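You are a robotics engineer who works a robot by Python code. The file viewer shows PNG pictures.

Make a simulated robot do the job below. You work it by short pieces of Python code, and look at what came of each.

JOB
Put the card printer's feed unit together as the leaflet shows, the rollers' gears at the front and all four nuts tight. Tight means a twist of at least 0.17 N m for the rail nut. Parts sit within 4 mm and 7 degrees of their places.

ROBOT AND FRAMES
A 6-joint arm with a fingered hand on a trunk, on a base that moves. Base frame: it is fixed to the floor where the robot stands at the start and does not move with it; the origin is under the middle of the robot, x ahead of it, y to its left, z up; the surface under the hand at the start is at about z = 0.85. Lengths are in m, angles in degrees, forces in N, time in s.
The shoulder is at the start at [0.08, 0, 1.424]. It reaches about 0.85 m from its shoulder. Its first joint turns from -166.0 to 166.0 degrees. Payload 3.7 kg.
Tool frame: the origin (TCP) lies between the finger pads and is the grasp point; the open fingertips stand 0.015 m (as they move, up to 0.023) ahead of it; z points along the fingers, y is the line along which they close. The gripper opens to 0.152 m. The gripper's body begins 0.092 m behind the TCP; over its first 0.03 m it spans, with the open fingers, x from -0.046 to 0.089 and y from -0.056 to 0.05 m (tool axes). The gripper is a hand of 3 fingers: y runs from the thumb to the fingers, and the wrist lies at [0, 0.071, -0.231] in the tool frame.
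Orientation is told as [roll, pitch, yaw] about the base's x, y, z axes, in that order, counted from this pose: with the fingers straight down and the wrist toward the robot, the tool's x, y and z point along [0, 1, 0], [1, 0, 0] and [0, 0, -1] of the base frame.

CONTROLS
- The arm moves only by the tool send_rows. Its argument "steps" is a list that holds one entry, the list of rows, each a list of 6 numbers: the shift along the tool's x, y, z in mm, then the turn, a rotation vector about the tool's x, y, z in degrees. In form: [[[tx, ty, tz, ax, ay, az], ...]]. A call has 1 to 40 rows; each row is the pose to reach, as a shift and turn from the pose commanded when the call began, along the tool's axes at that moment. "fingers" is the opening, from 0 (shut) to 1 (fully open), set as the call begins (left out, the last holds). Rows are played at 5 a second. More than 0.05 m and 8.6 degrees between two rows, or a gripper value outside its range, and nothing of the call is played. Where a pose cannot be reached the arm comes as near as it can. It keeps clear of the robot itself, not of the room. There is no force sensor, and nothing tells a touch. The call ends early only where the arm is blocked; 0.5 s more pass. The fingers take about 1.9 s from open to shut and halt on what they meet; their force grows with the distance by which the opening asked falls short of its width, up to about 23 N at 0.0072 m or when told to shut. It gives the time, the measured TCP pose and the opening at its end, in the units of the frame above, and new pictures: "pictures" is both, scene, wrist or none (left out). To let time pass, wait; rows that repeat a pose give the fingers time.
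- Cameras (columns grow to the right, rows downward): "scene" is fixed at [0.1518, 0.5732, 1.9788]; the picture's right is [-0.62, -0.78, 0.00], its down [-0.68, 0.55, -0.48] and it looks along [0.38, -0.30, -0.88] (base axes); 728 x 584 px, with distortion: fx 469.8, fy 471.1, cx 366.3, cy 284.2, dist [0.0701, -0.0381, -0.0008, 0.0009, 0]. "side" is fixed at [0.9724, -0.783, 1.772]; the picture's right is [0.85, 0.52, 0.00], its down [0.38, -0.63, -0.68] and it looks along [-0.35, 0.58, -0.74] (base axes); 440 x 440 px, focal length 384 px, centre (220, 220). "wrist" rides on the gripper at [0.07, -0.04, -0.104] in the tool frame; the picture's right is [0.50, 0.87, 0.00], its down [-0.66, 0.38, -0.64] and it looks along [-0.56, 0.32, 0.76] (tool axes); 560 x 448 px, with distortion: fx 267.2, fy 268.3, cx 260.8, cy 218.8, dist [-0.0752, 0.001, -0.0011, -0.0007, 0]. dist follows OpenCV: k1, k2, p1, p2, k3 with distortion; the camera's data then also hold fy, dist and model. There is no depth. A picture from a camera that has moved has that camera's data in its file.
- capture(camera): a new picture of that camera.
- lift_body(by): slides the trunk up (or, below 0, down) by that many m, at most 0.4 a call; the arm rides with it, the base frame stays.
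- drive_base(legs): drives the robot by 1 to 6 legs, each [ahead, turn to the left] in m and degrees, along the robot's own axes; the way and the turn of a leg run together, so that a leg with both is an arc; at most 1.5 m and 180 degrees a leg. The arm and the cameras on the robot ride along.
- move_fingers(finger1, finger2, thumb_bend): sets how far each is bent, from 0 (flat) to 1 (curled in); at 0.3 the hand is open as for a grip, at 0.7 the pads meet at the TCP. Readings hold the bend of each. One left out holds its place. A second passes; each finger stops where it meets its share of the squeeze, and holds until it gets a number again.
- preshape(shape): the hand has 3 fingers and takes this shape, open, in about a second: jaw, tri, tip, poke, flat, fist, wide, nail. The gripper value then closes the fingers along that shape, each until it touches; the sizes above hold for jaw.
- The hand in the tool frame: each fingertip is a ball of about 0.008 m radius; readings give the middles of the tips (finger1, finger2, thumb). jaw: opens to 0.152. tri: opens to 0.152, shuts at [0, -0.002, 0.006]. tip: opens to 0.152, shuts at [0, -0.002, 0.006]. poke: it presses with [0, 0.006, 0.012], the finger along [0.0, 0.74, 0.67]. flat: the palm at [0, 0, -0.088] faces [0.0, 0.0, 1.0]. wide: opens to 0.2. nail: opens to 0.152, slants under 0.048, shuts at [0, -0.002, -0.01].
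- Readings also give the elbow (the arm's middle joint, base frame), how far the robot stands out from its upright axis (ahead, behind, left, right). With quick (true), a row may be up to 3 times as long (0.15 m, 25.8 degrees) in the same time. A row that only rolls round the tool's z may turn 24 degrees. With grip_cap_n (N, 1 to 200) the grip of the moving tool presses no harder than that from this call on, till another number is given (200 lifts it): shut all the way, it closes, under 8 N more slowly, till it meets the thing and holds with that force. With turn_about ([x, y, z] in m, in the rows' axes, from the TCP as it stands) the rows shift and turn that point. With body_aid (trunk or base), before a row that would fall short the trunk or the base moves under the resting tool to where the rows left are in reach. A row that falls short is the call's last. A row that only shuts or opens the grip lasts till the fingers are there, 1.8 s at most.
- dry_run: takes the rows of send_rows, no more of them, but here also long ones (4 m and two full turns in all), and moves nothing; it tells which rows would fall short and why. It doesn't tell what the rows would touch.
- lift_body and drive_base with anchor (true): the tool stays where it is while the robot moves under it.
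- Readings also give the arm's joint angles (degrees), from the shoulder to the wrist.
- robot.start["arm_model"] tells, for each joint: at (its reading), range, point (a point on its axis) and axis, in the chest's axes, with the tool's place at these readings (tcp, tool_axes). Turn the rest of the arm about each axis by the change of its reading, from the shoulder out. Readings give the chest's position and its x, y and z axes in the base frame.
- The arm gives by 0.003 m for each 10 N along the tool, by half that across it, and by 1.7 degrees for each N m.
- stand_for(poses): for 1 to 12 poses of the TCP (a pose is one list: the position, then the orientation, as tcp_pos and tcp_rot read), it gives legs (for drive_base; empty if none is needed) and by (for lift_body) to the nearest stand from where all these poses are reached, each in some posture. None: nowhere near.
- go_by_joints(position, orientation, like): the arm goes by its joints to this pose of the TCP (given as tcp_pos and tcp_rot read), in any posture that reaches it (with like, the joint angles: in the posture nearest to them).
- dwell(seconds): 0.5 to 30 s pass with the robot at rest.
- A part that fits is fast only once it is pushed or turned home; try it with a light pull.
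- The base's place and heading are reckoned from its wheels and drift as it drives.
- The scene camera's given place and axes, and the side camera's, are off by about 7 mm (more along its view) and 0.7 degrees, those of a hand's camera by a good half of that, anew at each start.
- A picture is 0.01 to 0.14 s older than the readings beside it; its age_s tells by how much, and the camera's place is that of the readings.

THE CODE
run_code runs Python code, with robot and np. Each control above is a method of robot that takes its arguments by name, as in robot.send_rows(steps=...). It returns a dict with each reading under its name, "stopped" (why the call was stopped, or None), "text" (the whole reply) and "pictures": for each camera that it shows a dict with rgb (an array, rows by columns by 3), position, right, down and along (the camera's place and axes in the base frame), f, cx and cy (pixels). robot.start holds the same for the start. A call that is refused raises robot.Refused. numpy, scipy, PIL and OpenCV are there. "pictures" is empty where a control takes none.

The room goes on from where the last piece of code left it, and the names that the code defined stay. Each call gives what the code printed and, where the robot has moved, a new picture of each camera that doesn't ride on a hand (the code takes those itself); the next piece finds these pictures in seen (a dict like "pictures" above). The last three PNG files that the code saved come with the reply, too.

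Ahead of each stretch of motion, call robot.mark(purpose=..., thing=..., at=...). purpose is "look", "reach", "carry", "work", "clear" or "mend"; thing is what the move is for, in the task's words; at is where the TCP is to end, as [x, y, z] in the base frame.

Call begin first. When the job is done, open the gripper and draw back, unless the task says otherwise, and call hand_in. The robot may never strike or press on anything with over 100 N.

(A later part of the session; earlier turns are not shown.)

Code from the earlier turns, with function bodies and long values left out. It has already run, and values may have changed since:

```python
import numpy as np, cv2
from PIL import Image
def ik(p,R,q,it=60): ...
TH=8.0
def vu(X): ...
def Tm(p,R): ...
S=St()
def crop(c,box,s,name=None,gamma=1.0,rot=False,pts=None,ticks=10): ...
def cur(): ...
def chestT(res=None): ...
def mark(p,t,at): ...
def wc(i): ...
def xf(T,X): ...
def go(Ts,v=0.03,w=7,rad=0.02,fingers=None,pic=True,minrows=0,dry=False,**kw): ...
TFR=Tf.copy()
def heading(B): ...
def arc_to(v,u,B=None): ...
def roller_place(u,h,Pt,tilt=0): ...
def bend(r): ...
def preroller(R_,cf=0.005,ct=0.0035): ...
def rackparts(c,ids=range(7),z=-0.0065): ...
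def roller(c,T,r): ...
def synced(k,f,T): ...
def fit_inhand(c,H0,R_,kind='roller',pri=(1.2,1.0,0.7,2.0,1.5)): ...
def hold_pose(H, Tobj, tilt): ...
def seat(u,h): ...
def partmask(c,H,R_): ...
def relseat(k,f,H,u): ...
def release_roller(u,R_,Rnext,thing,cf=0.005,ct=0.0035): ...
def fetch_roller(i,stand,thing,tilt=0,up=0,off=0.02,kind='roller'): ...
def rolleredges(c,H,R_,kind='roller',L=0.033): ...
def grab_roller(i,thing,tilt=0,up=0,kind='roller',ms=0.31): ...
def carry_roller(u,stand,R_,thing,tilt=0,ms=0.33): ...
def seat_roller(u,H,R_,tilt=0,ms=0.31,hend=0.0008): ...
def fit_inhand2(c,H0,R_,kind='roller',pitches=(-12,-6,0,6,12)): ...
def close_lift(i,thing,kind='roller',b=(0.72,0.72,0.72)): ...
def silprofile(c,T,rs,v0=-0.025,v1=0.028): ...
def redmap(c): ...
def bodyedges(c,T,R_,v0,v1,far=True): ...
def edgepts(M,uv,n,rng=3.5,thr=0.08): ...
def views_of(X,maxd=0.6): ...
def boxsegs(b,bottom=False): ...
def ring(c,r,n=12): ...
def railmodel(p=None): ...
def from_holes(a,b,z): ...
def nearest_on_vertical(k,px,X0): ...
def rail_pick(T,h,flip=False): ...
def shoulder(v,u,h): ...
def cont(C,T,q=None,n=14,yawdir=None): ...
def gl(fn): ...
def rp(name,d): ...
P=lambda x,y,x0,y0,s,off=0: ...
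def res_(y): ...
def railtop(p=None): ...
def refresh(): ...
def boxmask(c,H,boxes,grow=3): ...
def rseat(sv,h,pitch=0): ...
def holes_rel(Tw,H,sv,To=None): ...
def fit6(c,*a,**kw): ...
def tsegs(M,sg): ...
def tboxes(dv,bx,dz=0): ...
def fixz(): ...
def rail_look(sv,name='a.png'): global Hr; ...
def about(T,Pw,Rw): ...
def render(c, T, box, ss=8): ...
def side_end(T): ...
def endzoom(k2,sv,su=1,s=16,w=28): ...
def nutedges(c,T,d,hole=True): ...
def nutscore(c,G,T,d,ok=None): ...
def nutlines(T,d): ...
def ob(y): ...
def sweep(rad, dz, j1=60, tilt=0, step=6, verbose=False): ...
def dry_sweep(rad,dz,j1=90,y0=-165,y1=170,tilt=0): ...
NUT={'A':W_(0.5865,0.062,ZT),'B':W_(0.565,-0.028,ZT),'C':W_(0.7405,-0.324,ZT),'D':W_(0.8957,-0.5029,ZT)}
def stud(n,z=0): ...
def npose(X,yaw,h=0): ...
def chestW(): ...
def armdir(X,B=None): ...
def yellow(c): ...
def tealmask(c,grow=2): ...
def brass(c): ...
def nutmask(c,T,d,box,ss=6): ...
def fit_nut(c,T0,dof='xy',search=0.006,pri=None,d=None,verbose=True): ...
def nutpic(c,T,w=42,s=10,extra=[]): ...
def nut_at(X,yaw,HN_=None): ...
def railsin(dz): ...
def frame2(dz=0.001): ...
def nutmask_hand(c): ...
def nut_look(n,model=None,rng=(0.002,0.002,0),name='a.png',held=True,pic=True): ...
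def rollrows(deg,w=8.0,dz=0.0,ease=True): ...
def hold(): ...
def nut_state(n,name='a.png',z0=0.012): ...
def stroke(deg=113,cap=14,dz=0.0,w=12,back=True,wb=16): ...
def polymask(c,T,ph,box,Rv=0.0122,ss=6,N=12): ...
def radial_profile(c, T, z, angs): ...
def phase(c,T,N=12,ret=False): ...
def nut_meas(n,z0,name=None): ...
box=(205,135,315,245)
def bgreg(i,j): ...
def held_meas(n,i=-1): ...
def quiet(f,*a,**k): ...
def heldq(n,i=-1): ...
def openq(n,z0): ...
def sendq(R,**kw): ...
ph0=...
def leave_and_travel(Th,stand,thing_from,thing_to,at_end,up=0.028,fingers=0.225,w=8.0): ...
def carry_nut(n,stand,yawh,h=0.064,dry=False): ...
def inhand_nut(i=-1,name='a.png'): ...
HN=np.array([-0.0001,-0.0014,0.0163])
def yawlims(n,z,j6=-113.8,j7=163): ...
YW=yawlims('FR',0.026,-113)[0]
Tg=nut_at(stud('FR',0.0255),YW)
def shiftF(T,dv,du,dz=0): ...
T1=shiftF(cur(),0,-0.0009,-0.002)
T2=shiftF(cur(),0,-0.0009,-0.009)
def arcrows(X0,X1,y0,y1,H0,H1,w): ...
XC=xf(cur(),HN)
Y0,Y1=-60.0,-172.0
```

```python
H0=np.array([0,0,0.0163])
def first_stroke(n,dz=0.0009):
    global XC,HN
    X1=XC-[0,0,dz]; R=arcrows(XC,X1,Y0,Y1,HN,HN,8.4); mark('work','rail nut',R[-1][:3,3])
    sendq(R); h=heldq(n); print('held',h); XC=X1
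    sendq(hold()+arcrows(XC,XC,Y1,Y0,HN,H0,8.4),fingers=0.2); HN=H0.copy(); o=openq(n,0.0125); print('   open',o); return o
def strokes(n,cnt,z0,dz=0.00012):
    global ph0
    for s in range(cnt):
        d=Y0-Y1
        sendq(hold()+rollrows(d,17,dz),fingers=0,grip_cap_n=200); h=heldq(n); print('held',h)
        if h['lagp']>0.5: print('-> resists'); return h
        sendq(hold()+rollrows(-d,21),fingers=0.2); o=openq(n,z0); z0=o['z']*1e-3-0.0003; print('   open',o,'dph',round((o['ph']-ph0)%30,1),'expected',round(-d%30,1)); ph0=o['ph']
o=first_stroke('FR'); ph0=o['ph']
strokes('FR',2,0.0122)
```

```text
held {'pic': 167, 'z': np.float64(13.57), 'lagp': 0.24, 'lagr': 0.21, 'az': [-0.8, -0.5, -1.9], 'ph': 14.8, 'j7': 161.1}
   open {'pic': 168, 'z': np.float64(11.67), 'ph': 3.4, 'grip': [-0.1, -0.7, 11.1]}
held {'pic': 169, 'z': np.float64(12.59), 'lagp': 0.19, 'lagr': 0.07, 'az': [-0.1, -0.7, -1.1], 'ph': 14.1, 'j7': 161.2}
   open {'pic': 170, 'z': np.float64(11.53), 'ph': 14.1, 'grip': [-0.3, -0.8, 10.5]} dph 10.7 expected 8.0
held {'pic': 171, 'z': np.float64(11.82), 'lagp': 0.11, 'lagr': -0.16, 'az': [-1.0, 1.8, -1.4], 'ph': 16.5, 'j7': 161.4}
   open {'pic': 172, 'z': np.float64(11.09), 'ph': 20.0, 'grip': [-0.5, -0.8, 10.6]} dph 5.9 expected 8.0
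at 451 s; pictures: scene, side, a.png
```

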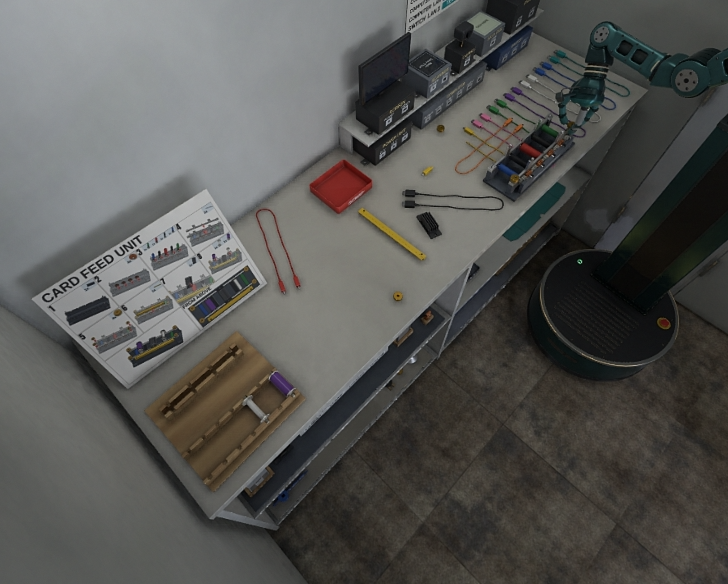

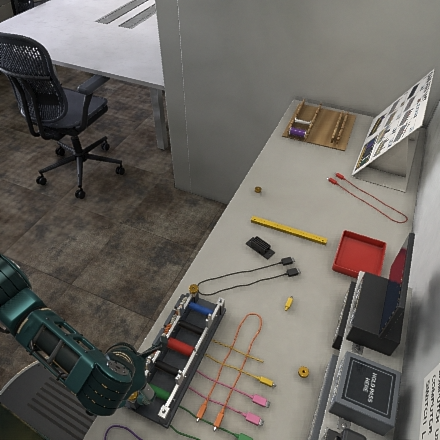

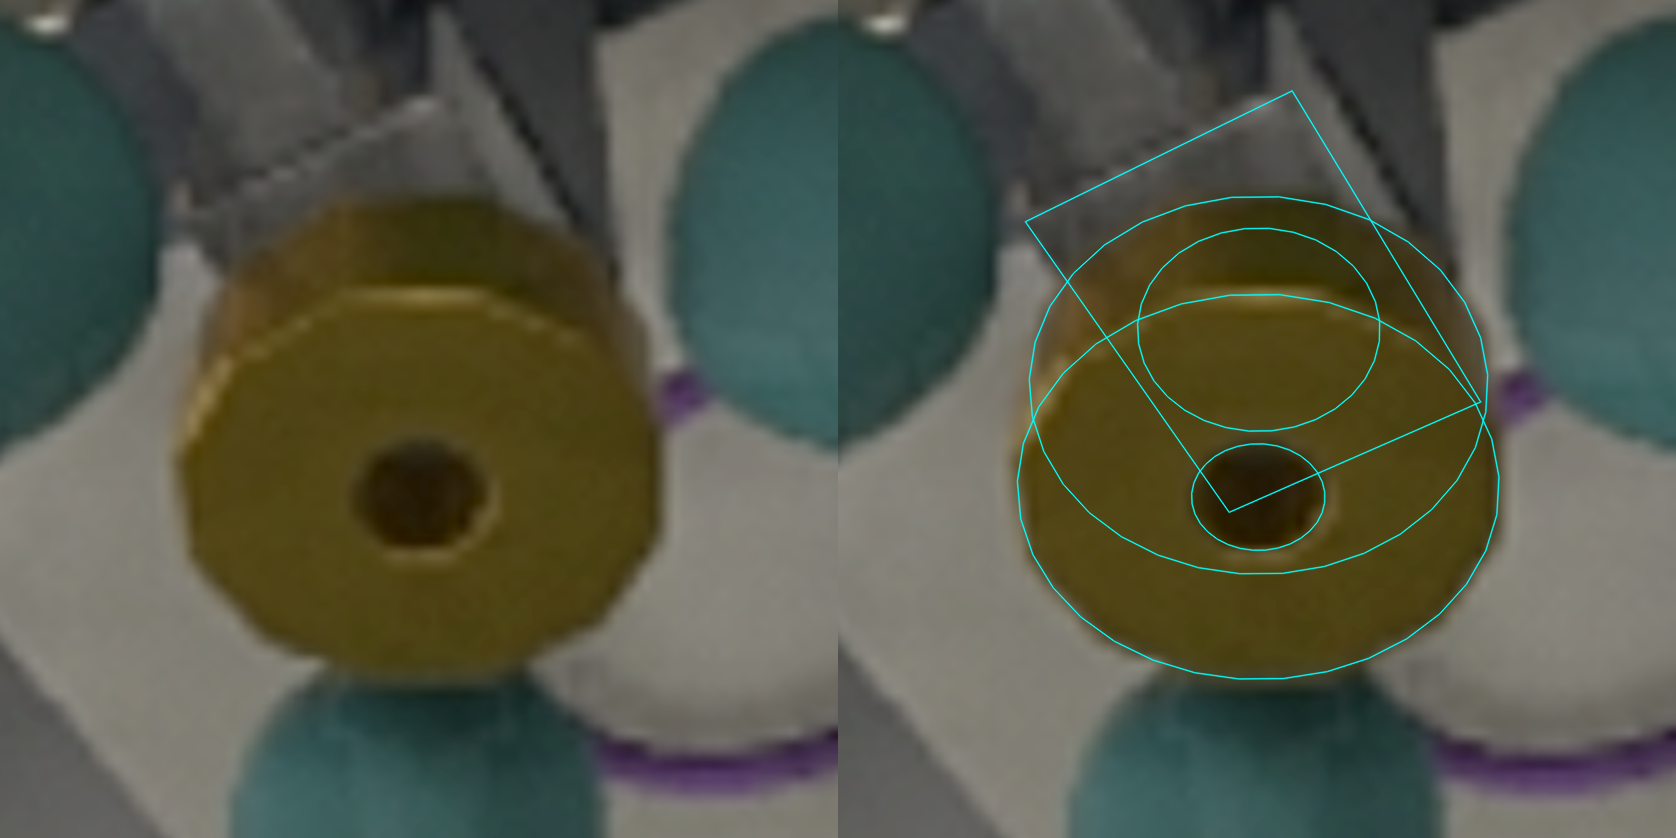

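```python
def strokes(n,cnt,z0,dz=0.00012,thr=0.65):
    global ph0
    for s in range(cnt):
        d=Y0-Y1
        sendq(hold()+rollrows(d,17,dz),fingers=0,grip_cap_n=200); h=heldq(n); print('held',h)
        if h['lagp']>thr: print('-> resists'); return h
        sendq(hold()+rollrows(-d,21),fingers=0.2); o=openq(n,z0); z0=o['z']*1e-3-0.0003; dp=(o['ph']-ph0)%30; print('   open',o,'dph',round(dp,1),'expected',round(-d%30,1)); ph0=o['ph']
        if abs((dp+d+15)%30-15)>7.5: print('-> slipped?'); return o
h=strokes('FR',8,0.0108)
Image.fromarray(crop(S.W[-1],box,8,None,1.5)).save('b.png')
```

```text
held {'pic': 173, 'z': np.float64(11.77), 'lagp': -0.04, 'lagr': -0.21, 'az': [-2.1, -0.0, -1.0], 'ph': 11.7, 'j7': 161.5}
   open {'pic': 174, 'z': np.float64(10.61), 'ph': 29.3, 'grip': [-0.1, -0.7, 10.4]} dph 9.3 expected 8.0
held {'pic': 175, 'z': np.float64(11.73), 'lagp': 0.03, 'lagr': -0.11, 'az': [0.3, -0.9, -1.6], 'ph': 9.5, 'j7': 161.3}
   open {'pic': 176, 'z': np.float64(10.38), 'ph': 8.5, 'grip': [-0.3, -0.6, 10.5]} dph 9.2 expected 8.0
held {'pic': 177, 'z': np.float64(11.31), 'lagp': -0.04, 'lagr': -0.35, 'az': [-1.3, 0.3, -2.1], 'ph': 26.5, 'j7': 161.7}
   open {'pic': 178, 'z': np.float64(10.16), 'ph': 28.5, 'grip': [-0.3, -0.3, 9.9]} dph 20.0 expected 8.0
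-> slipped?
at 468 s; pictures: scene, side, a.png, b.png
```

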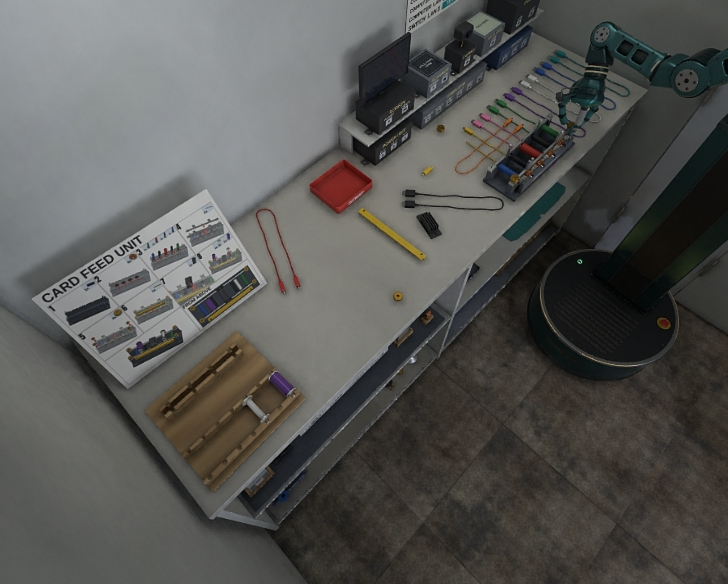

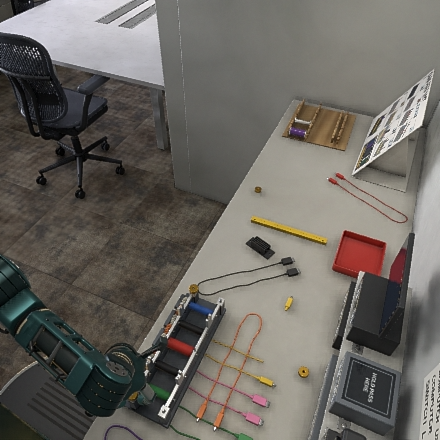

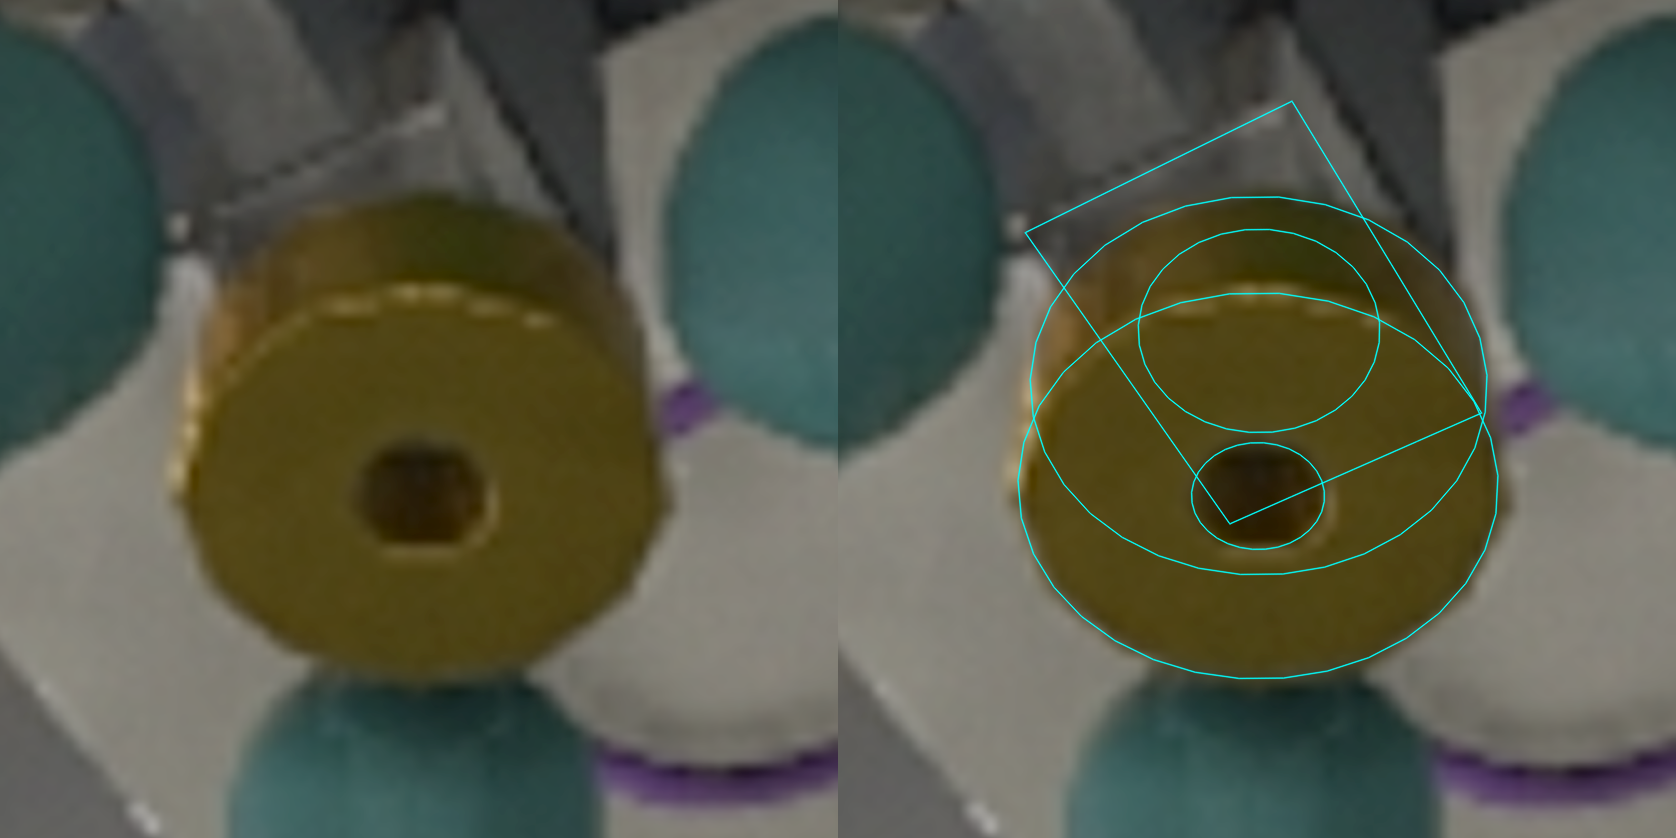

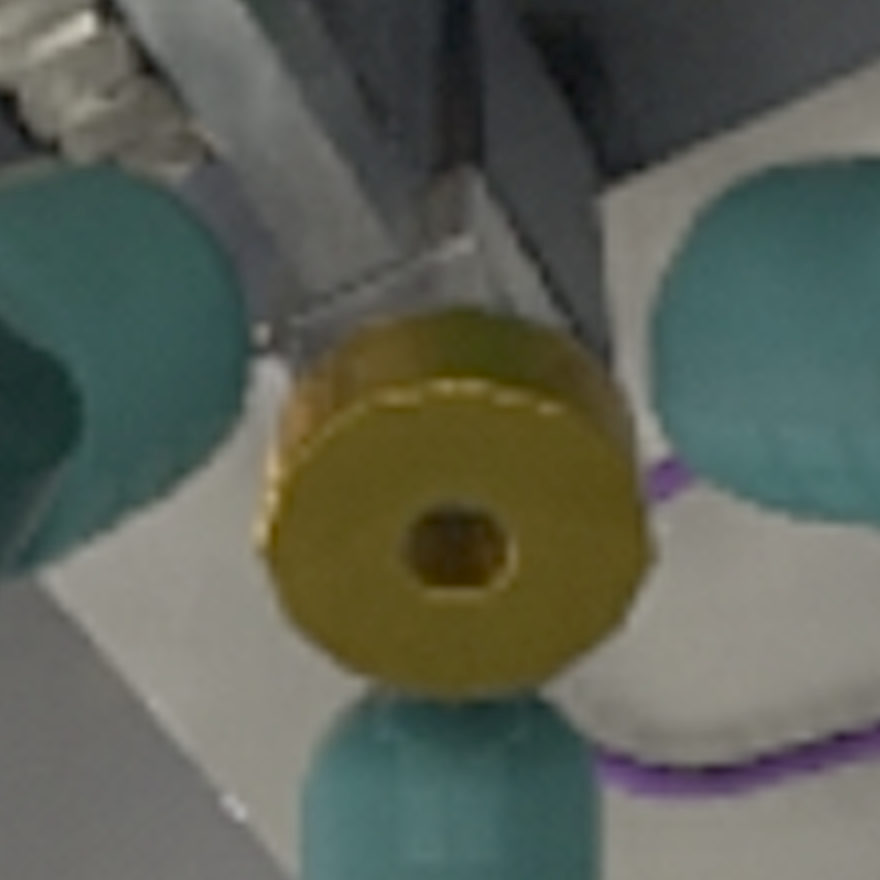

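```python
def strokes(n,cnt,z0,dz=0.00012,thr=0.6):
    global ph0
    for s in range(cnt):
        d=Y0-Y1
        sendq(hold()+rollrows(d,17,dz),fingers=0,grip_cap_n=200); h=heldq(n); print('held',h)
        if h['lagp']>thr: print('-> resists'); return h
        sendq(hold()+rollrows(-d,21),fingers=0.2); o=openq(n,z0); z0=o['z']*1e-3-0.0003; dp=(o['ph']-ph0)%30; print('   open',o,'dph',round(dp,1),'expected',round(-d%30,1)); ph0=o['ph']
        if abs((dp+15)%30-15)<3: print('-> did not turn?'); return o
h=strokes('FR',5,0.0098)
Image.fromarray(crop(S.W[-1],box,8,None,1.5)).save('b.png')
```

```text
held {'pic': 179, 'z': np.float64(11.02), 'lagp': 0.05, 'lagr': -0.13, 'az': [-0.4, 0.9, 0.7], 'ph': 8.2, 'j7': 161.4}
   open {'pic': 180, 'z': np.float64(9.76), 'ph': 6.8, 'grip': [-0.5, -0.6, 10.4]} dph 8.3 expected 8.0
held {'pic': 181, 'z': np.float64(11.61), 'lagp': -0.15, 'lagr': -0.31, 'az': [-1.0, -0.7, 0.3], 'ph': 10.3, 'j7': 161.7}
   open {'pic': 182, 'z': np.float64(9.58), 'ph': 15.5, 'grip': [-0.3, -0.8, 9.7]} dph 8.7 expected 8.0
held {'pic': 183, 'z': np.float64(10.84), 'lagp': -0.15, 'lagr': -0.14, 'az': [0.8, -1.3, 0.7], 'ph': 27.4, 'j7': 161.5}
   open {'pic': 184, 'z': np.float64(9.11), 'ph': 28.3, 'grip': [-0.4, -0.8, 10.0]} dph 12.8 expected 8.0
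held {'pic': 185, 'z': np.float64(10.87), 'lagp': 0.1, 'lagr': -0.13, 'az': [-0.8, 1.8, 0.7], 'ph': 15.1, 'j7': 161.3}
   open {'pic': 186, 'z': np.float64(8.96), 'ph': 6.8, 'grip': [-0.7, -0.7, 10.2]} dph 8.5 expected 8.0
held {'pic': 187, 'z': np.float64(10.13), 'lagp': 0.44, 'lagr': 0.21, 'az': [-1.4, -0.7, 0.3], 'ph': 17.6, 'j7': 161.0}
   open {'pic': 188, 'z': np.float64(8.99), 'ph': 14.8, 'grip': [-0.5, -0.3, 10.0]} dph 8.0 expected 8.0
at 496 s; pictures: scene, side, a.png, b.png
```

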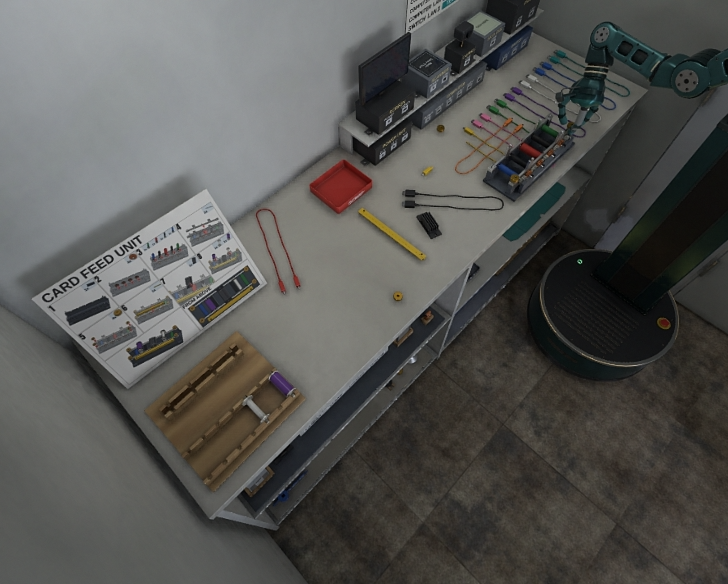

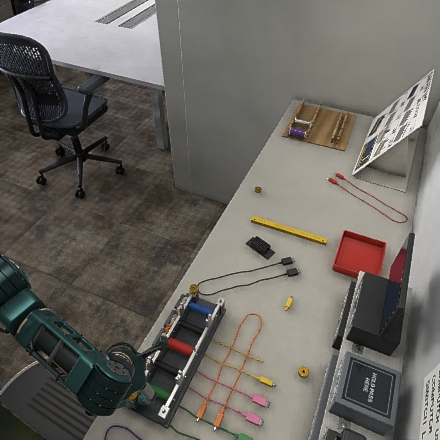

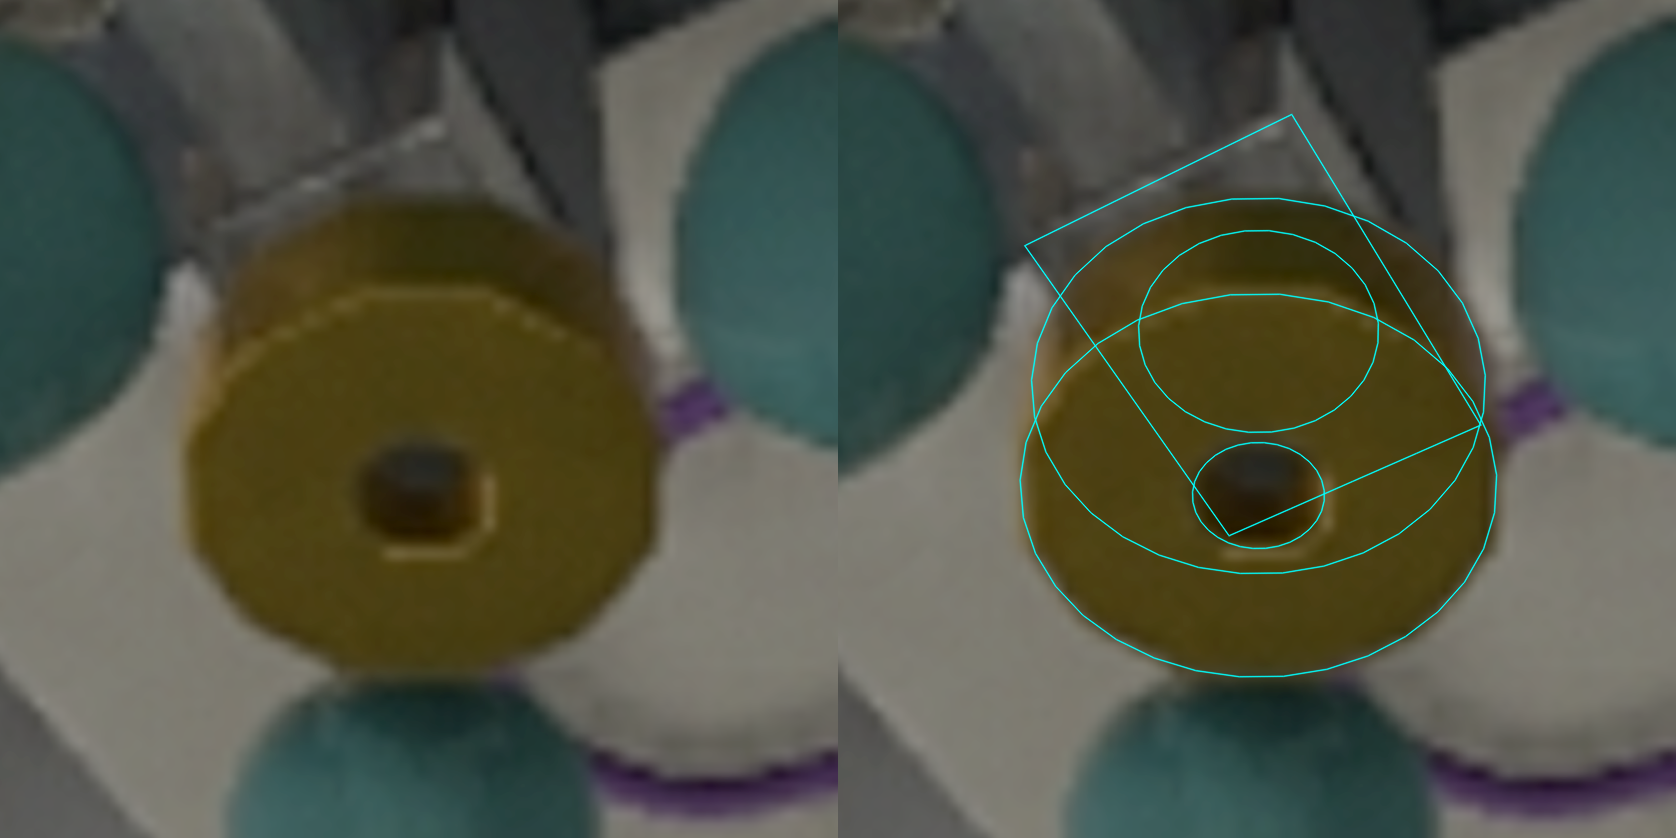

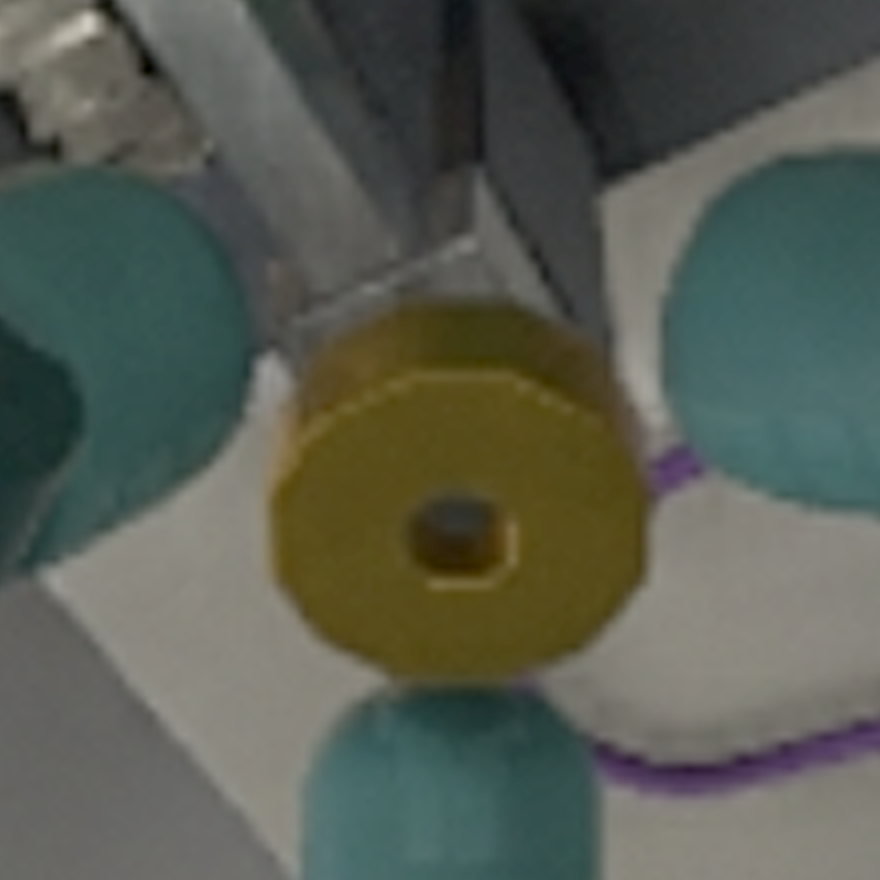

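```python
sendq(hold()+rollrows(112,14,0.0),fingers=0,grip_cap_n=200); h=heldq('FR'); print('held',h)
Image.fromarray(np.hstack([crop(S.W[187],box,8,None,1.5),crop(S.W[-1],box,8,None,1.5)])).save('b.png')
```

```text
held {'pic': 189, 'z': np.float64(10.91), 'lagp': 0.74, 'lagr': 0.46, 'az': [4.7, -0.7, -0.6], 'ph': 7.3, 'j7': 160.5}
at 499 s; pictures: scene, side, b.png
```

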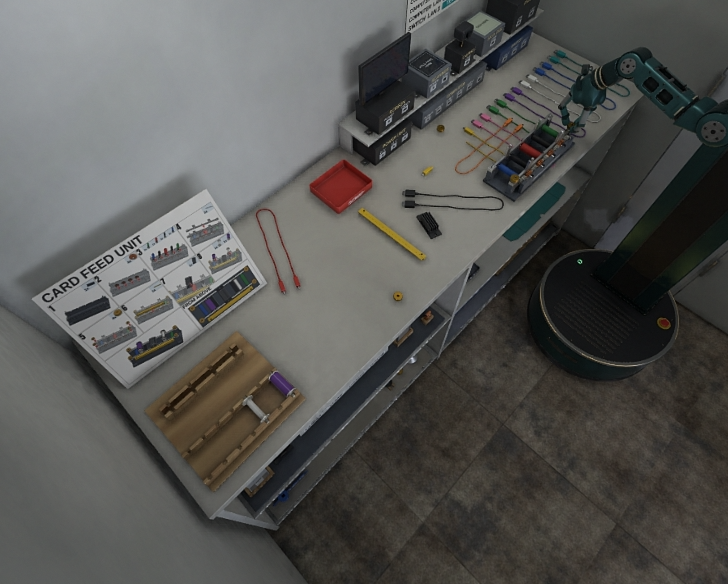

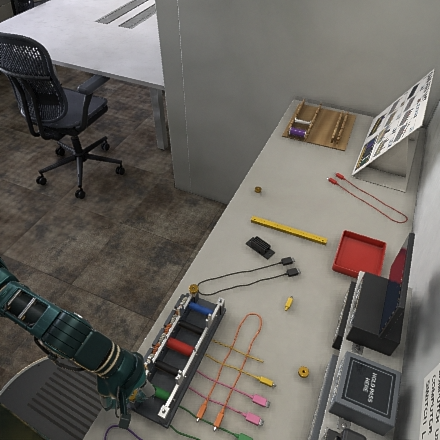

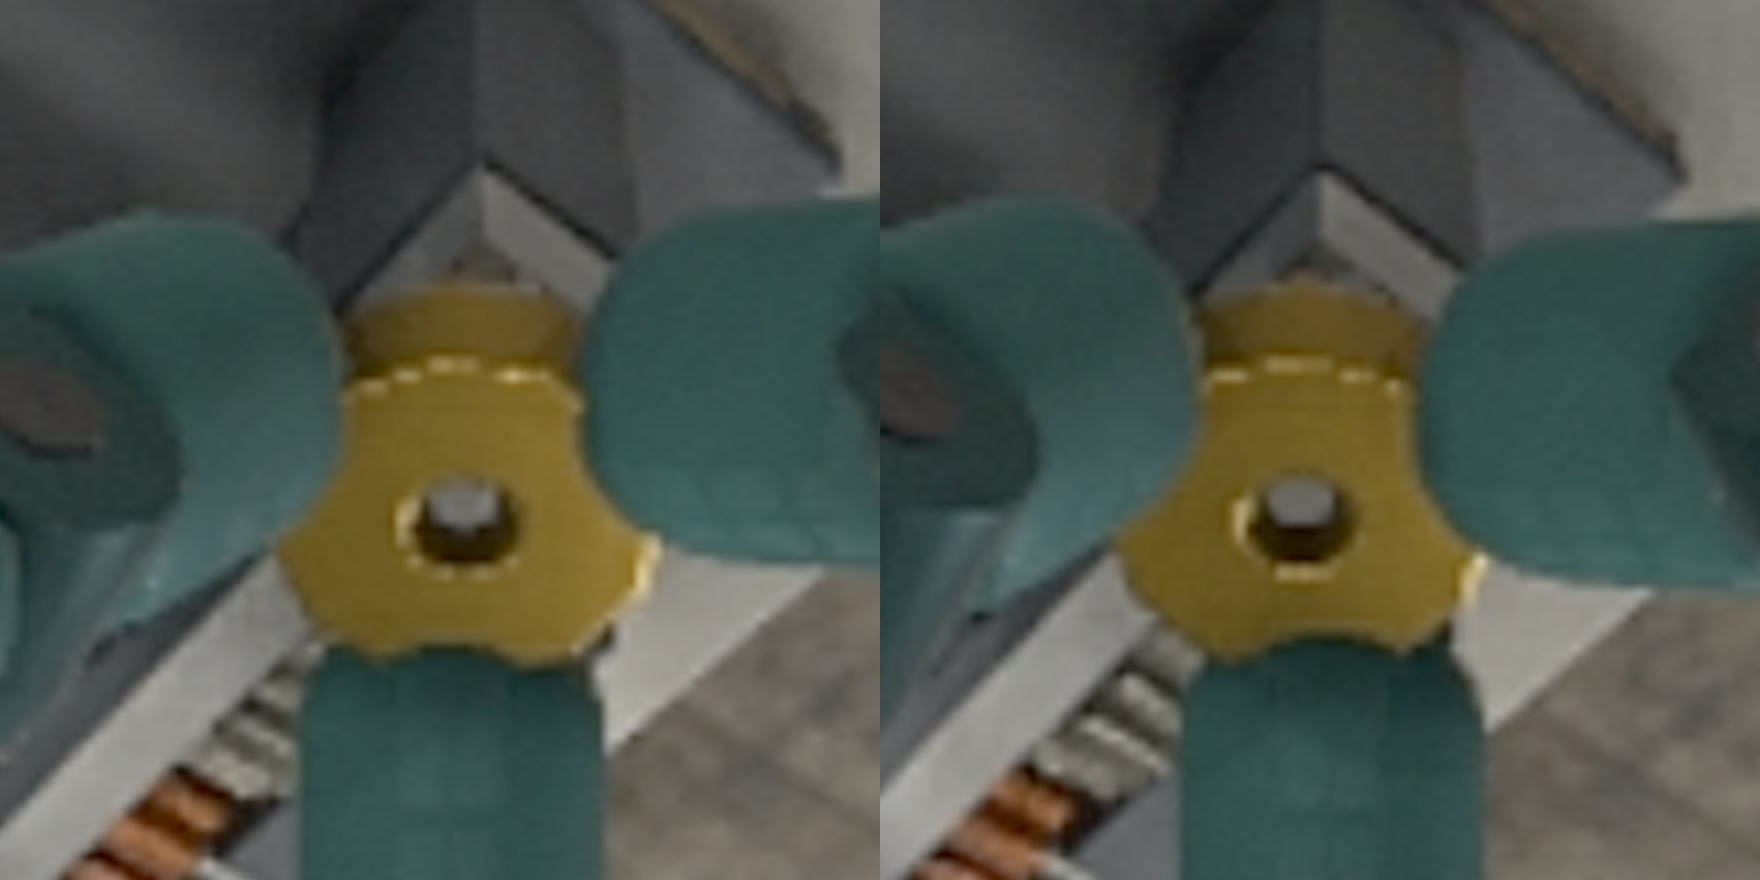

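```python
sendq(hold()+rollrows(-45,16),fingers=0.2); i0=len(S.W)-1
sendq(hold()+rollrows(45,10),fingers=0,grip_cap_n=200); h=heldq('FR'); print('held',h)
Image.fromarray(np.hstack([crop(S.W[189],box,8,None,1.5),crop(S.W[-1],box,8,None,1.5)])).save('b.png')
```

```text
held {'pic': 191, 'z': np.float64(10.88), 'lagp': 0.72, 'lagr': 0.47, 'az': [0.7, -0.7, -1.8], 'ph': 2.9, 'j7': 160.6}
at 504 s; pictures: scene, side, b.png
```

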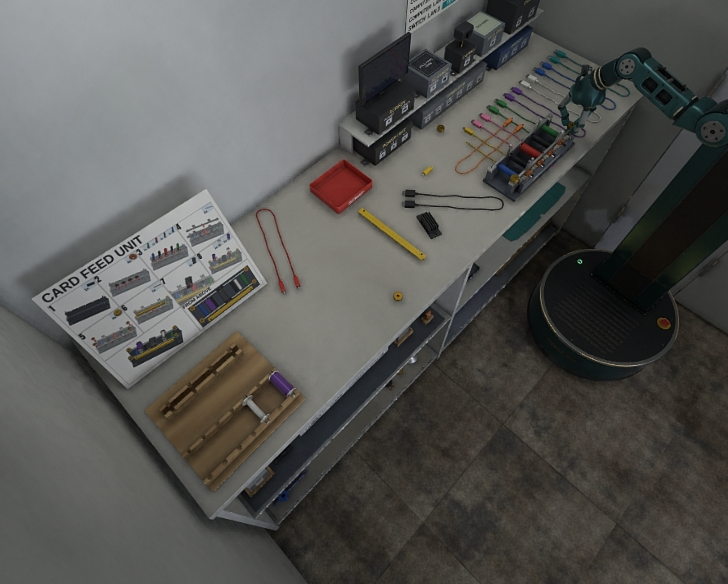

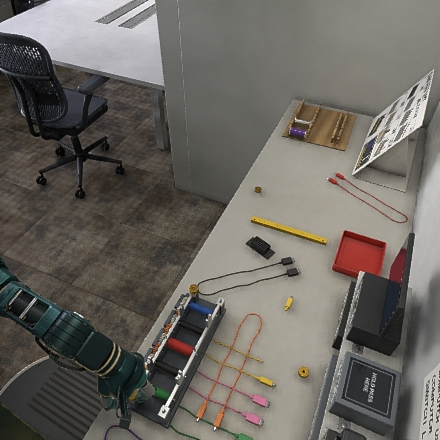

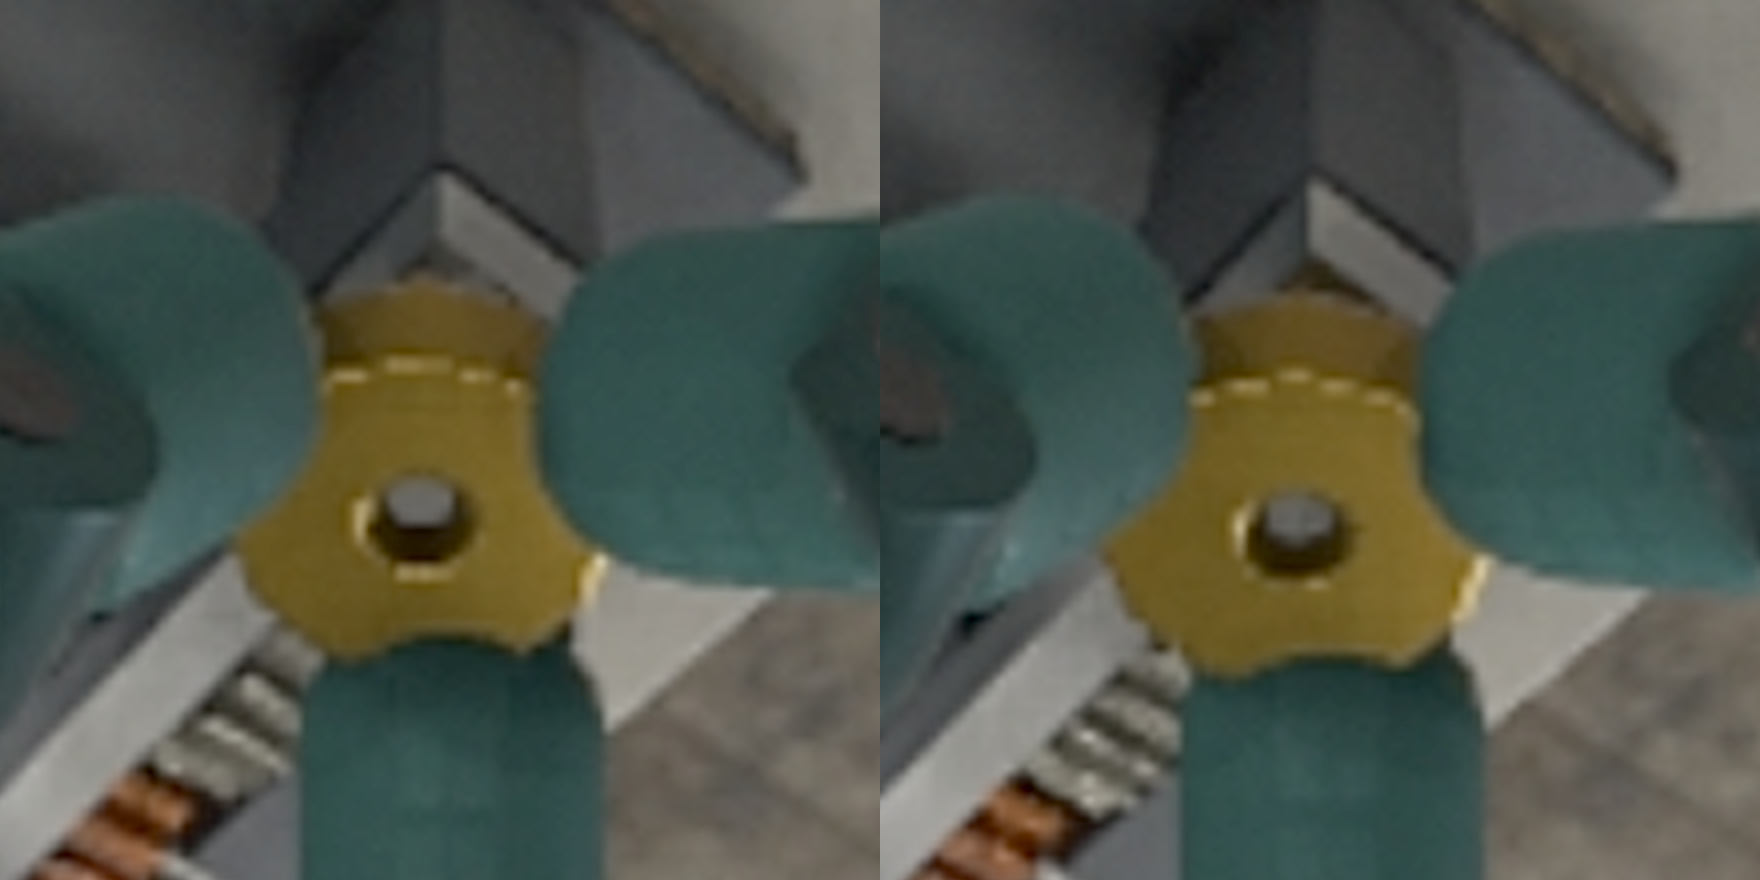

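```python
HN=np.array([-0.0001,-0.0005,0.0163])
XA=NUT['A']+[0,0,0.0105]; st=(0.19,-0.02)
leg,Bn=arc_to(*st); print(heading(Bn)-TH); l2,B2=arc_to(0.2,-0.80,Bn); print(heading(B2)-TH, armdir(stud('BR'),B2))
Th=npose(XA,-135,0.112)
c=leave_and_travel(Th,st,'rail nut','rail nut',npose(XA,-135)[:3,3],up=0.045)
k=wc(-1); Tn=fit_nut(k,Tm(NUT['A'],np.eye(3)),'xy',search=0.016); print(vu(Tn[:3,3]))
Image.fromarray(nutpic(k,Tn)).save('a.png')
```

```text
86.41171341835233
95.0573286501573 (-0.254194337174566, 0.45080443653540064)
leg [0.739 1.279] heading 86.4
pre-drive pose [ 0.5337 -0.684   0.9802] [   0.      0.   -136.28]
ik worst 0.0000 min [ 94.   9.  89.  12. -86. 132.] max [ 94.  11. 103.  31. -62. 162.] end [ 94.   9. 103.  31. -86. 132.]
t 506.4 stop None open 0.0349 bend [0.61, 0.61, 0.61] q [94.4, 9.1, 0.0, 103.3, 31.1, -86.1, 131.9] trunk [-0.838, 0.002]
t 510.6 stop None open 0.0349 bend [0.61, 0.61, 0.61] q [94.5, 9.2, 0.0, 103.1, 31.1, -86.0, 132.0] trunk [-0.838, 0.002]
base [ 0.1883 -0.0305  0.    ] 86.44 [0.1736, 0.0448, 96.1]
pic 192 cmd [0.5848 0.0517 0.9802] [   0.      0.   -134.97] | cam [0.7, -1.0, 1.1] [-0.05, -0.11, 0.01] fk [-0.4, -0.7, 2.8] [-0.25, -0.05, 0.07] tcp [-0.4, -0.1, 2.7]
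nut xy [-3.11 -4.82] sil 6.0 edge 0.53
[0.5828 0.0577 0.8515]
at 511 s; pictures: scene, side, a.png
```

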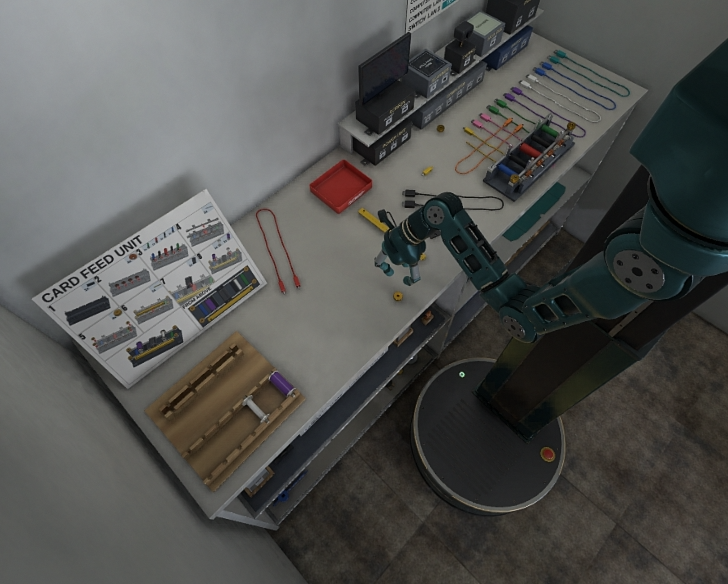

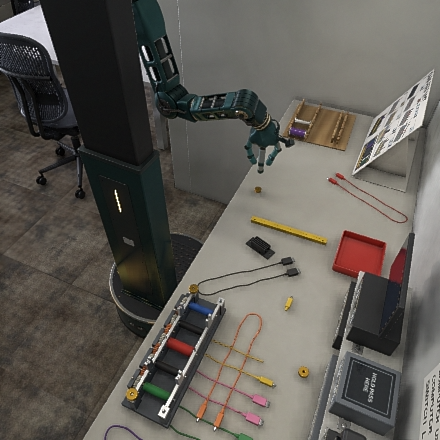

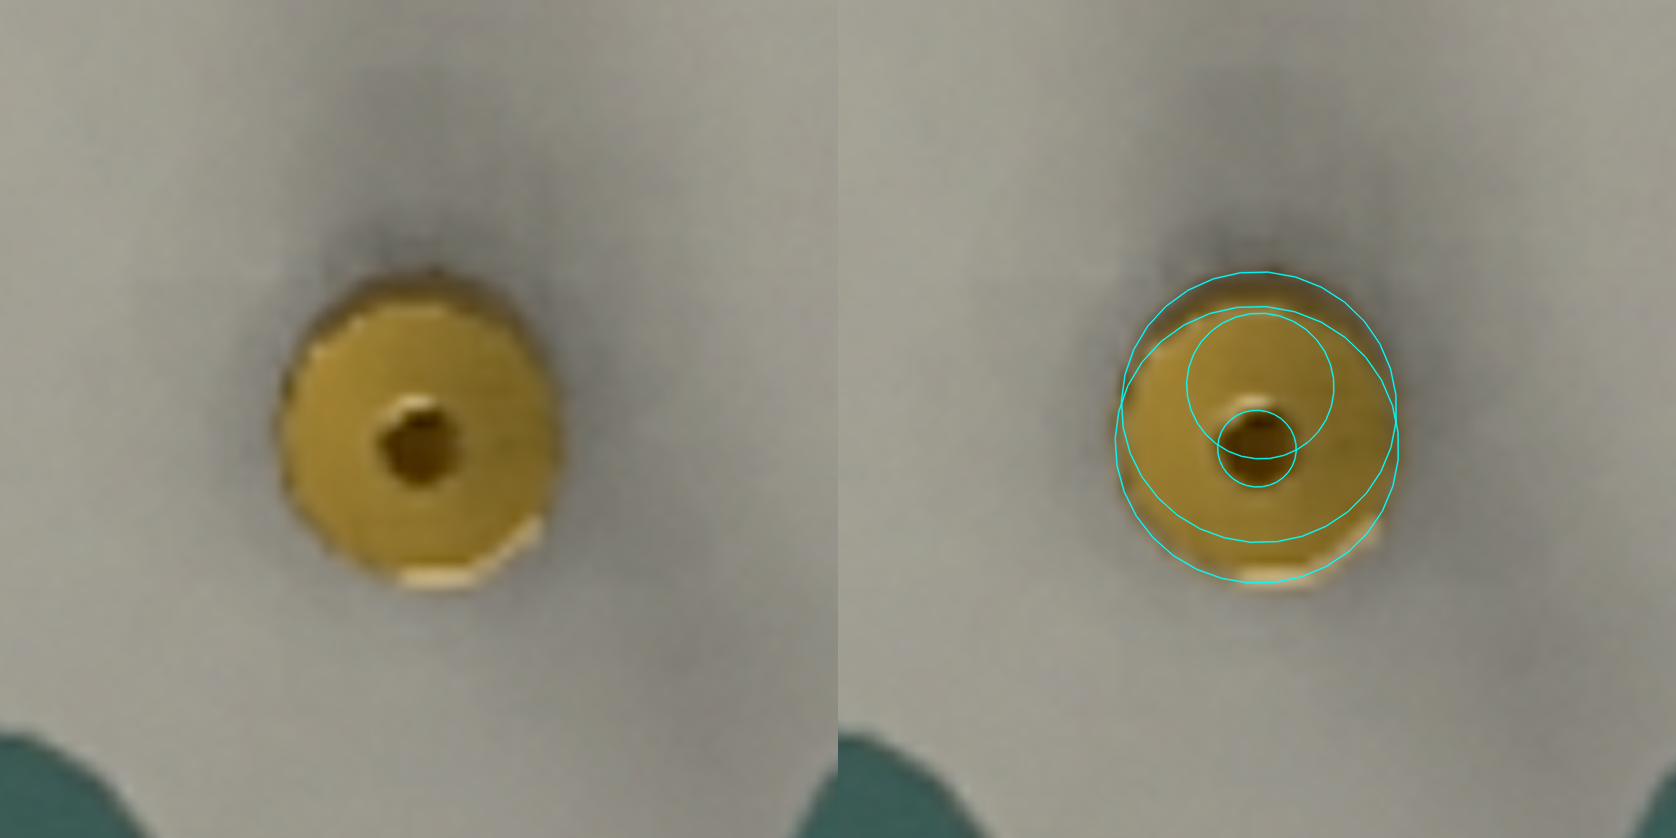

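```python
XN=Tn[:3,3].copy(); Tg=npose(XN,-130,0.0097)
c=go([npose(XN,-130,0.04),Tg],v=0.03)
k=wc(-1); T2=fit_nut(k,Tn,'xy',search=0.004); print('nut in tool',np.round(xf(np.linalg.inv(k['Tw']),T2[:3,3])*1e3,1),S.last['fingertips'])
Image.fromarray(nutpic(k,T2,w=55,s=8)).save('a.png')
carry_nut('BR',(0.2,-0.795),-100,dry=True)
```

```text
ik worst 0.0000 min [ 94.   8.  78.  31. -84. 114.] max [ 94.   9. 100.  36. -68. 130.] end [ 94.   9.  78.  36. -68. 114.]
t 512.1 stop None open 0.0349 bend [0.61, 0.61, 0.61] q [94.1, 8.8, 0.0, 79.1, 35.8, -68.0, 114.4] trunk [-0.838, 0.002]
pic 193 cmd [0.5828 0.0577 0.8674] [   0.    0. -130.] | cam [0.8, -0.5, 2.4] [0.05, 0.1, -0.1] fk [-0.7, -1.0, 3.3] [-0.24, 0.08, 0.03] tcp [-0.0, 1.0, 2.9]
nut xy [ 0.5  -0.81] sil 14.5 edge 0.434
nut in tool [ 0.4  0.7 17.8] [[0.0212, 0.0123, 0.006], [-0.0211, 0.0129, 0.0059], [0.0, -0.0255, 0.0063]]
leg [-0.765  8.862] heading 95.3 pre-drive [ 0.6379 -0.0276  0.9825] [   0.      0.   -108.86] armdir (-0.8890229862605717, 0.4511543084134297)
ik worst 0.0000 min [  94.    9.   77.   35. -100.   99.] max [105.  26.  86.  41. -68. 118.] end [ 105.   26.   77.   41. -100.   99.]
at 512 s; pictures: scene, side, a.png
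```

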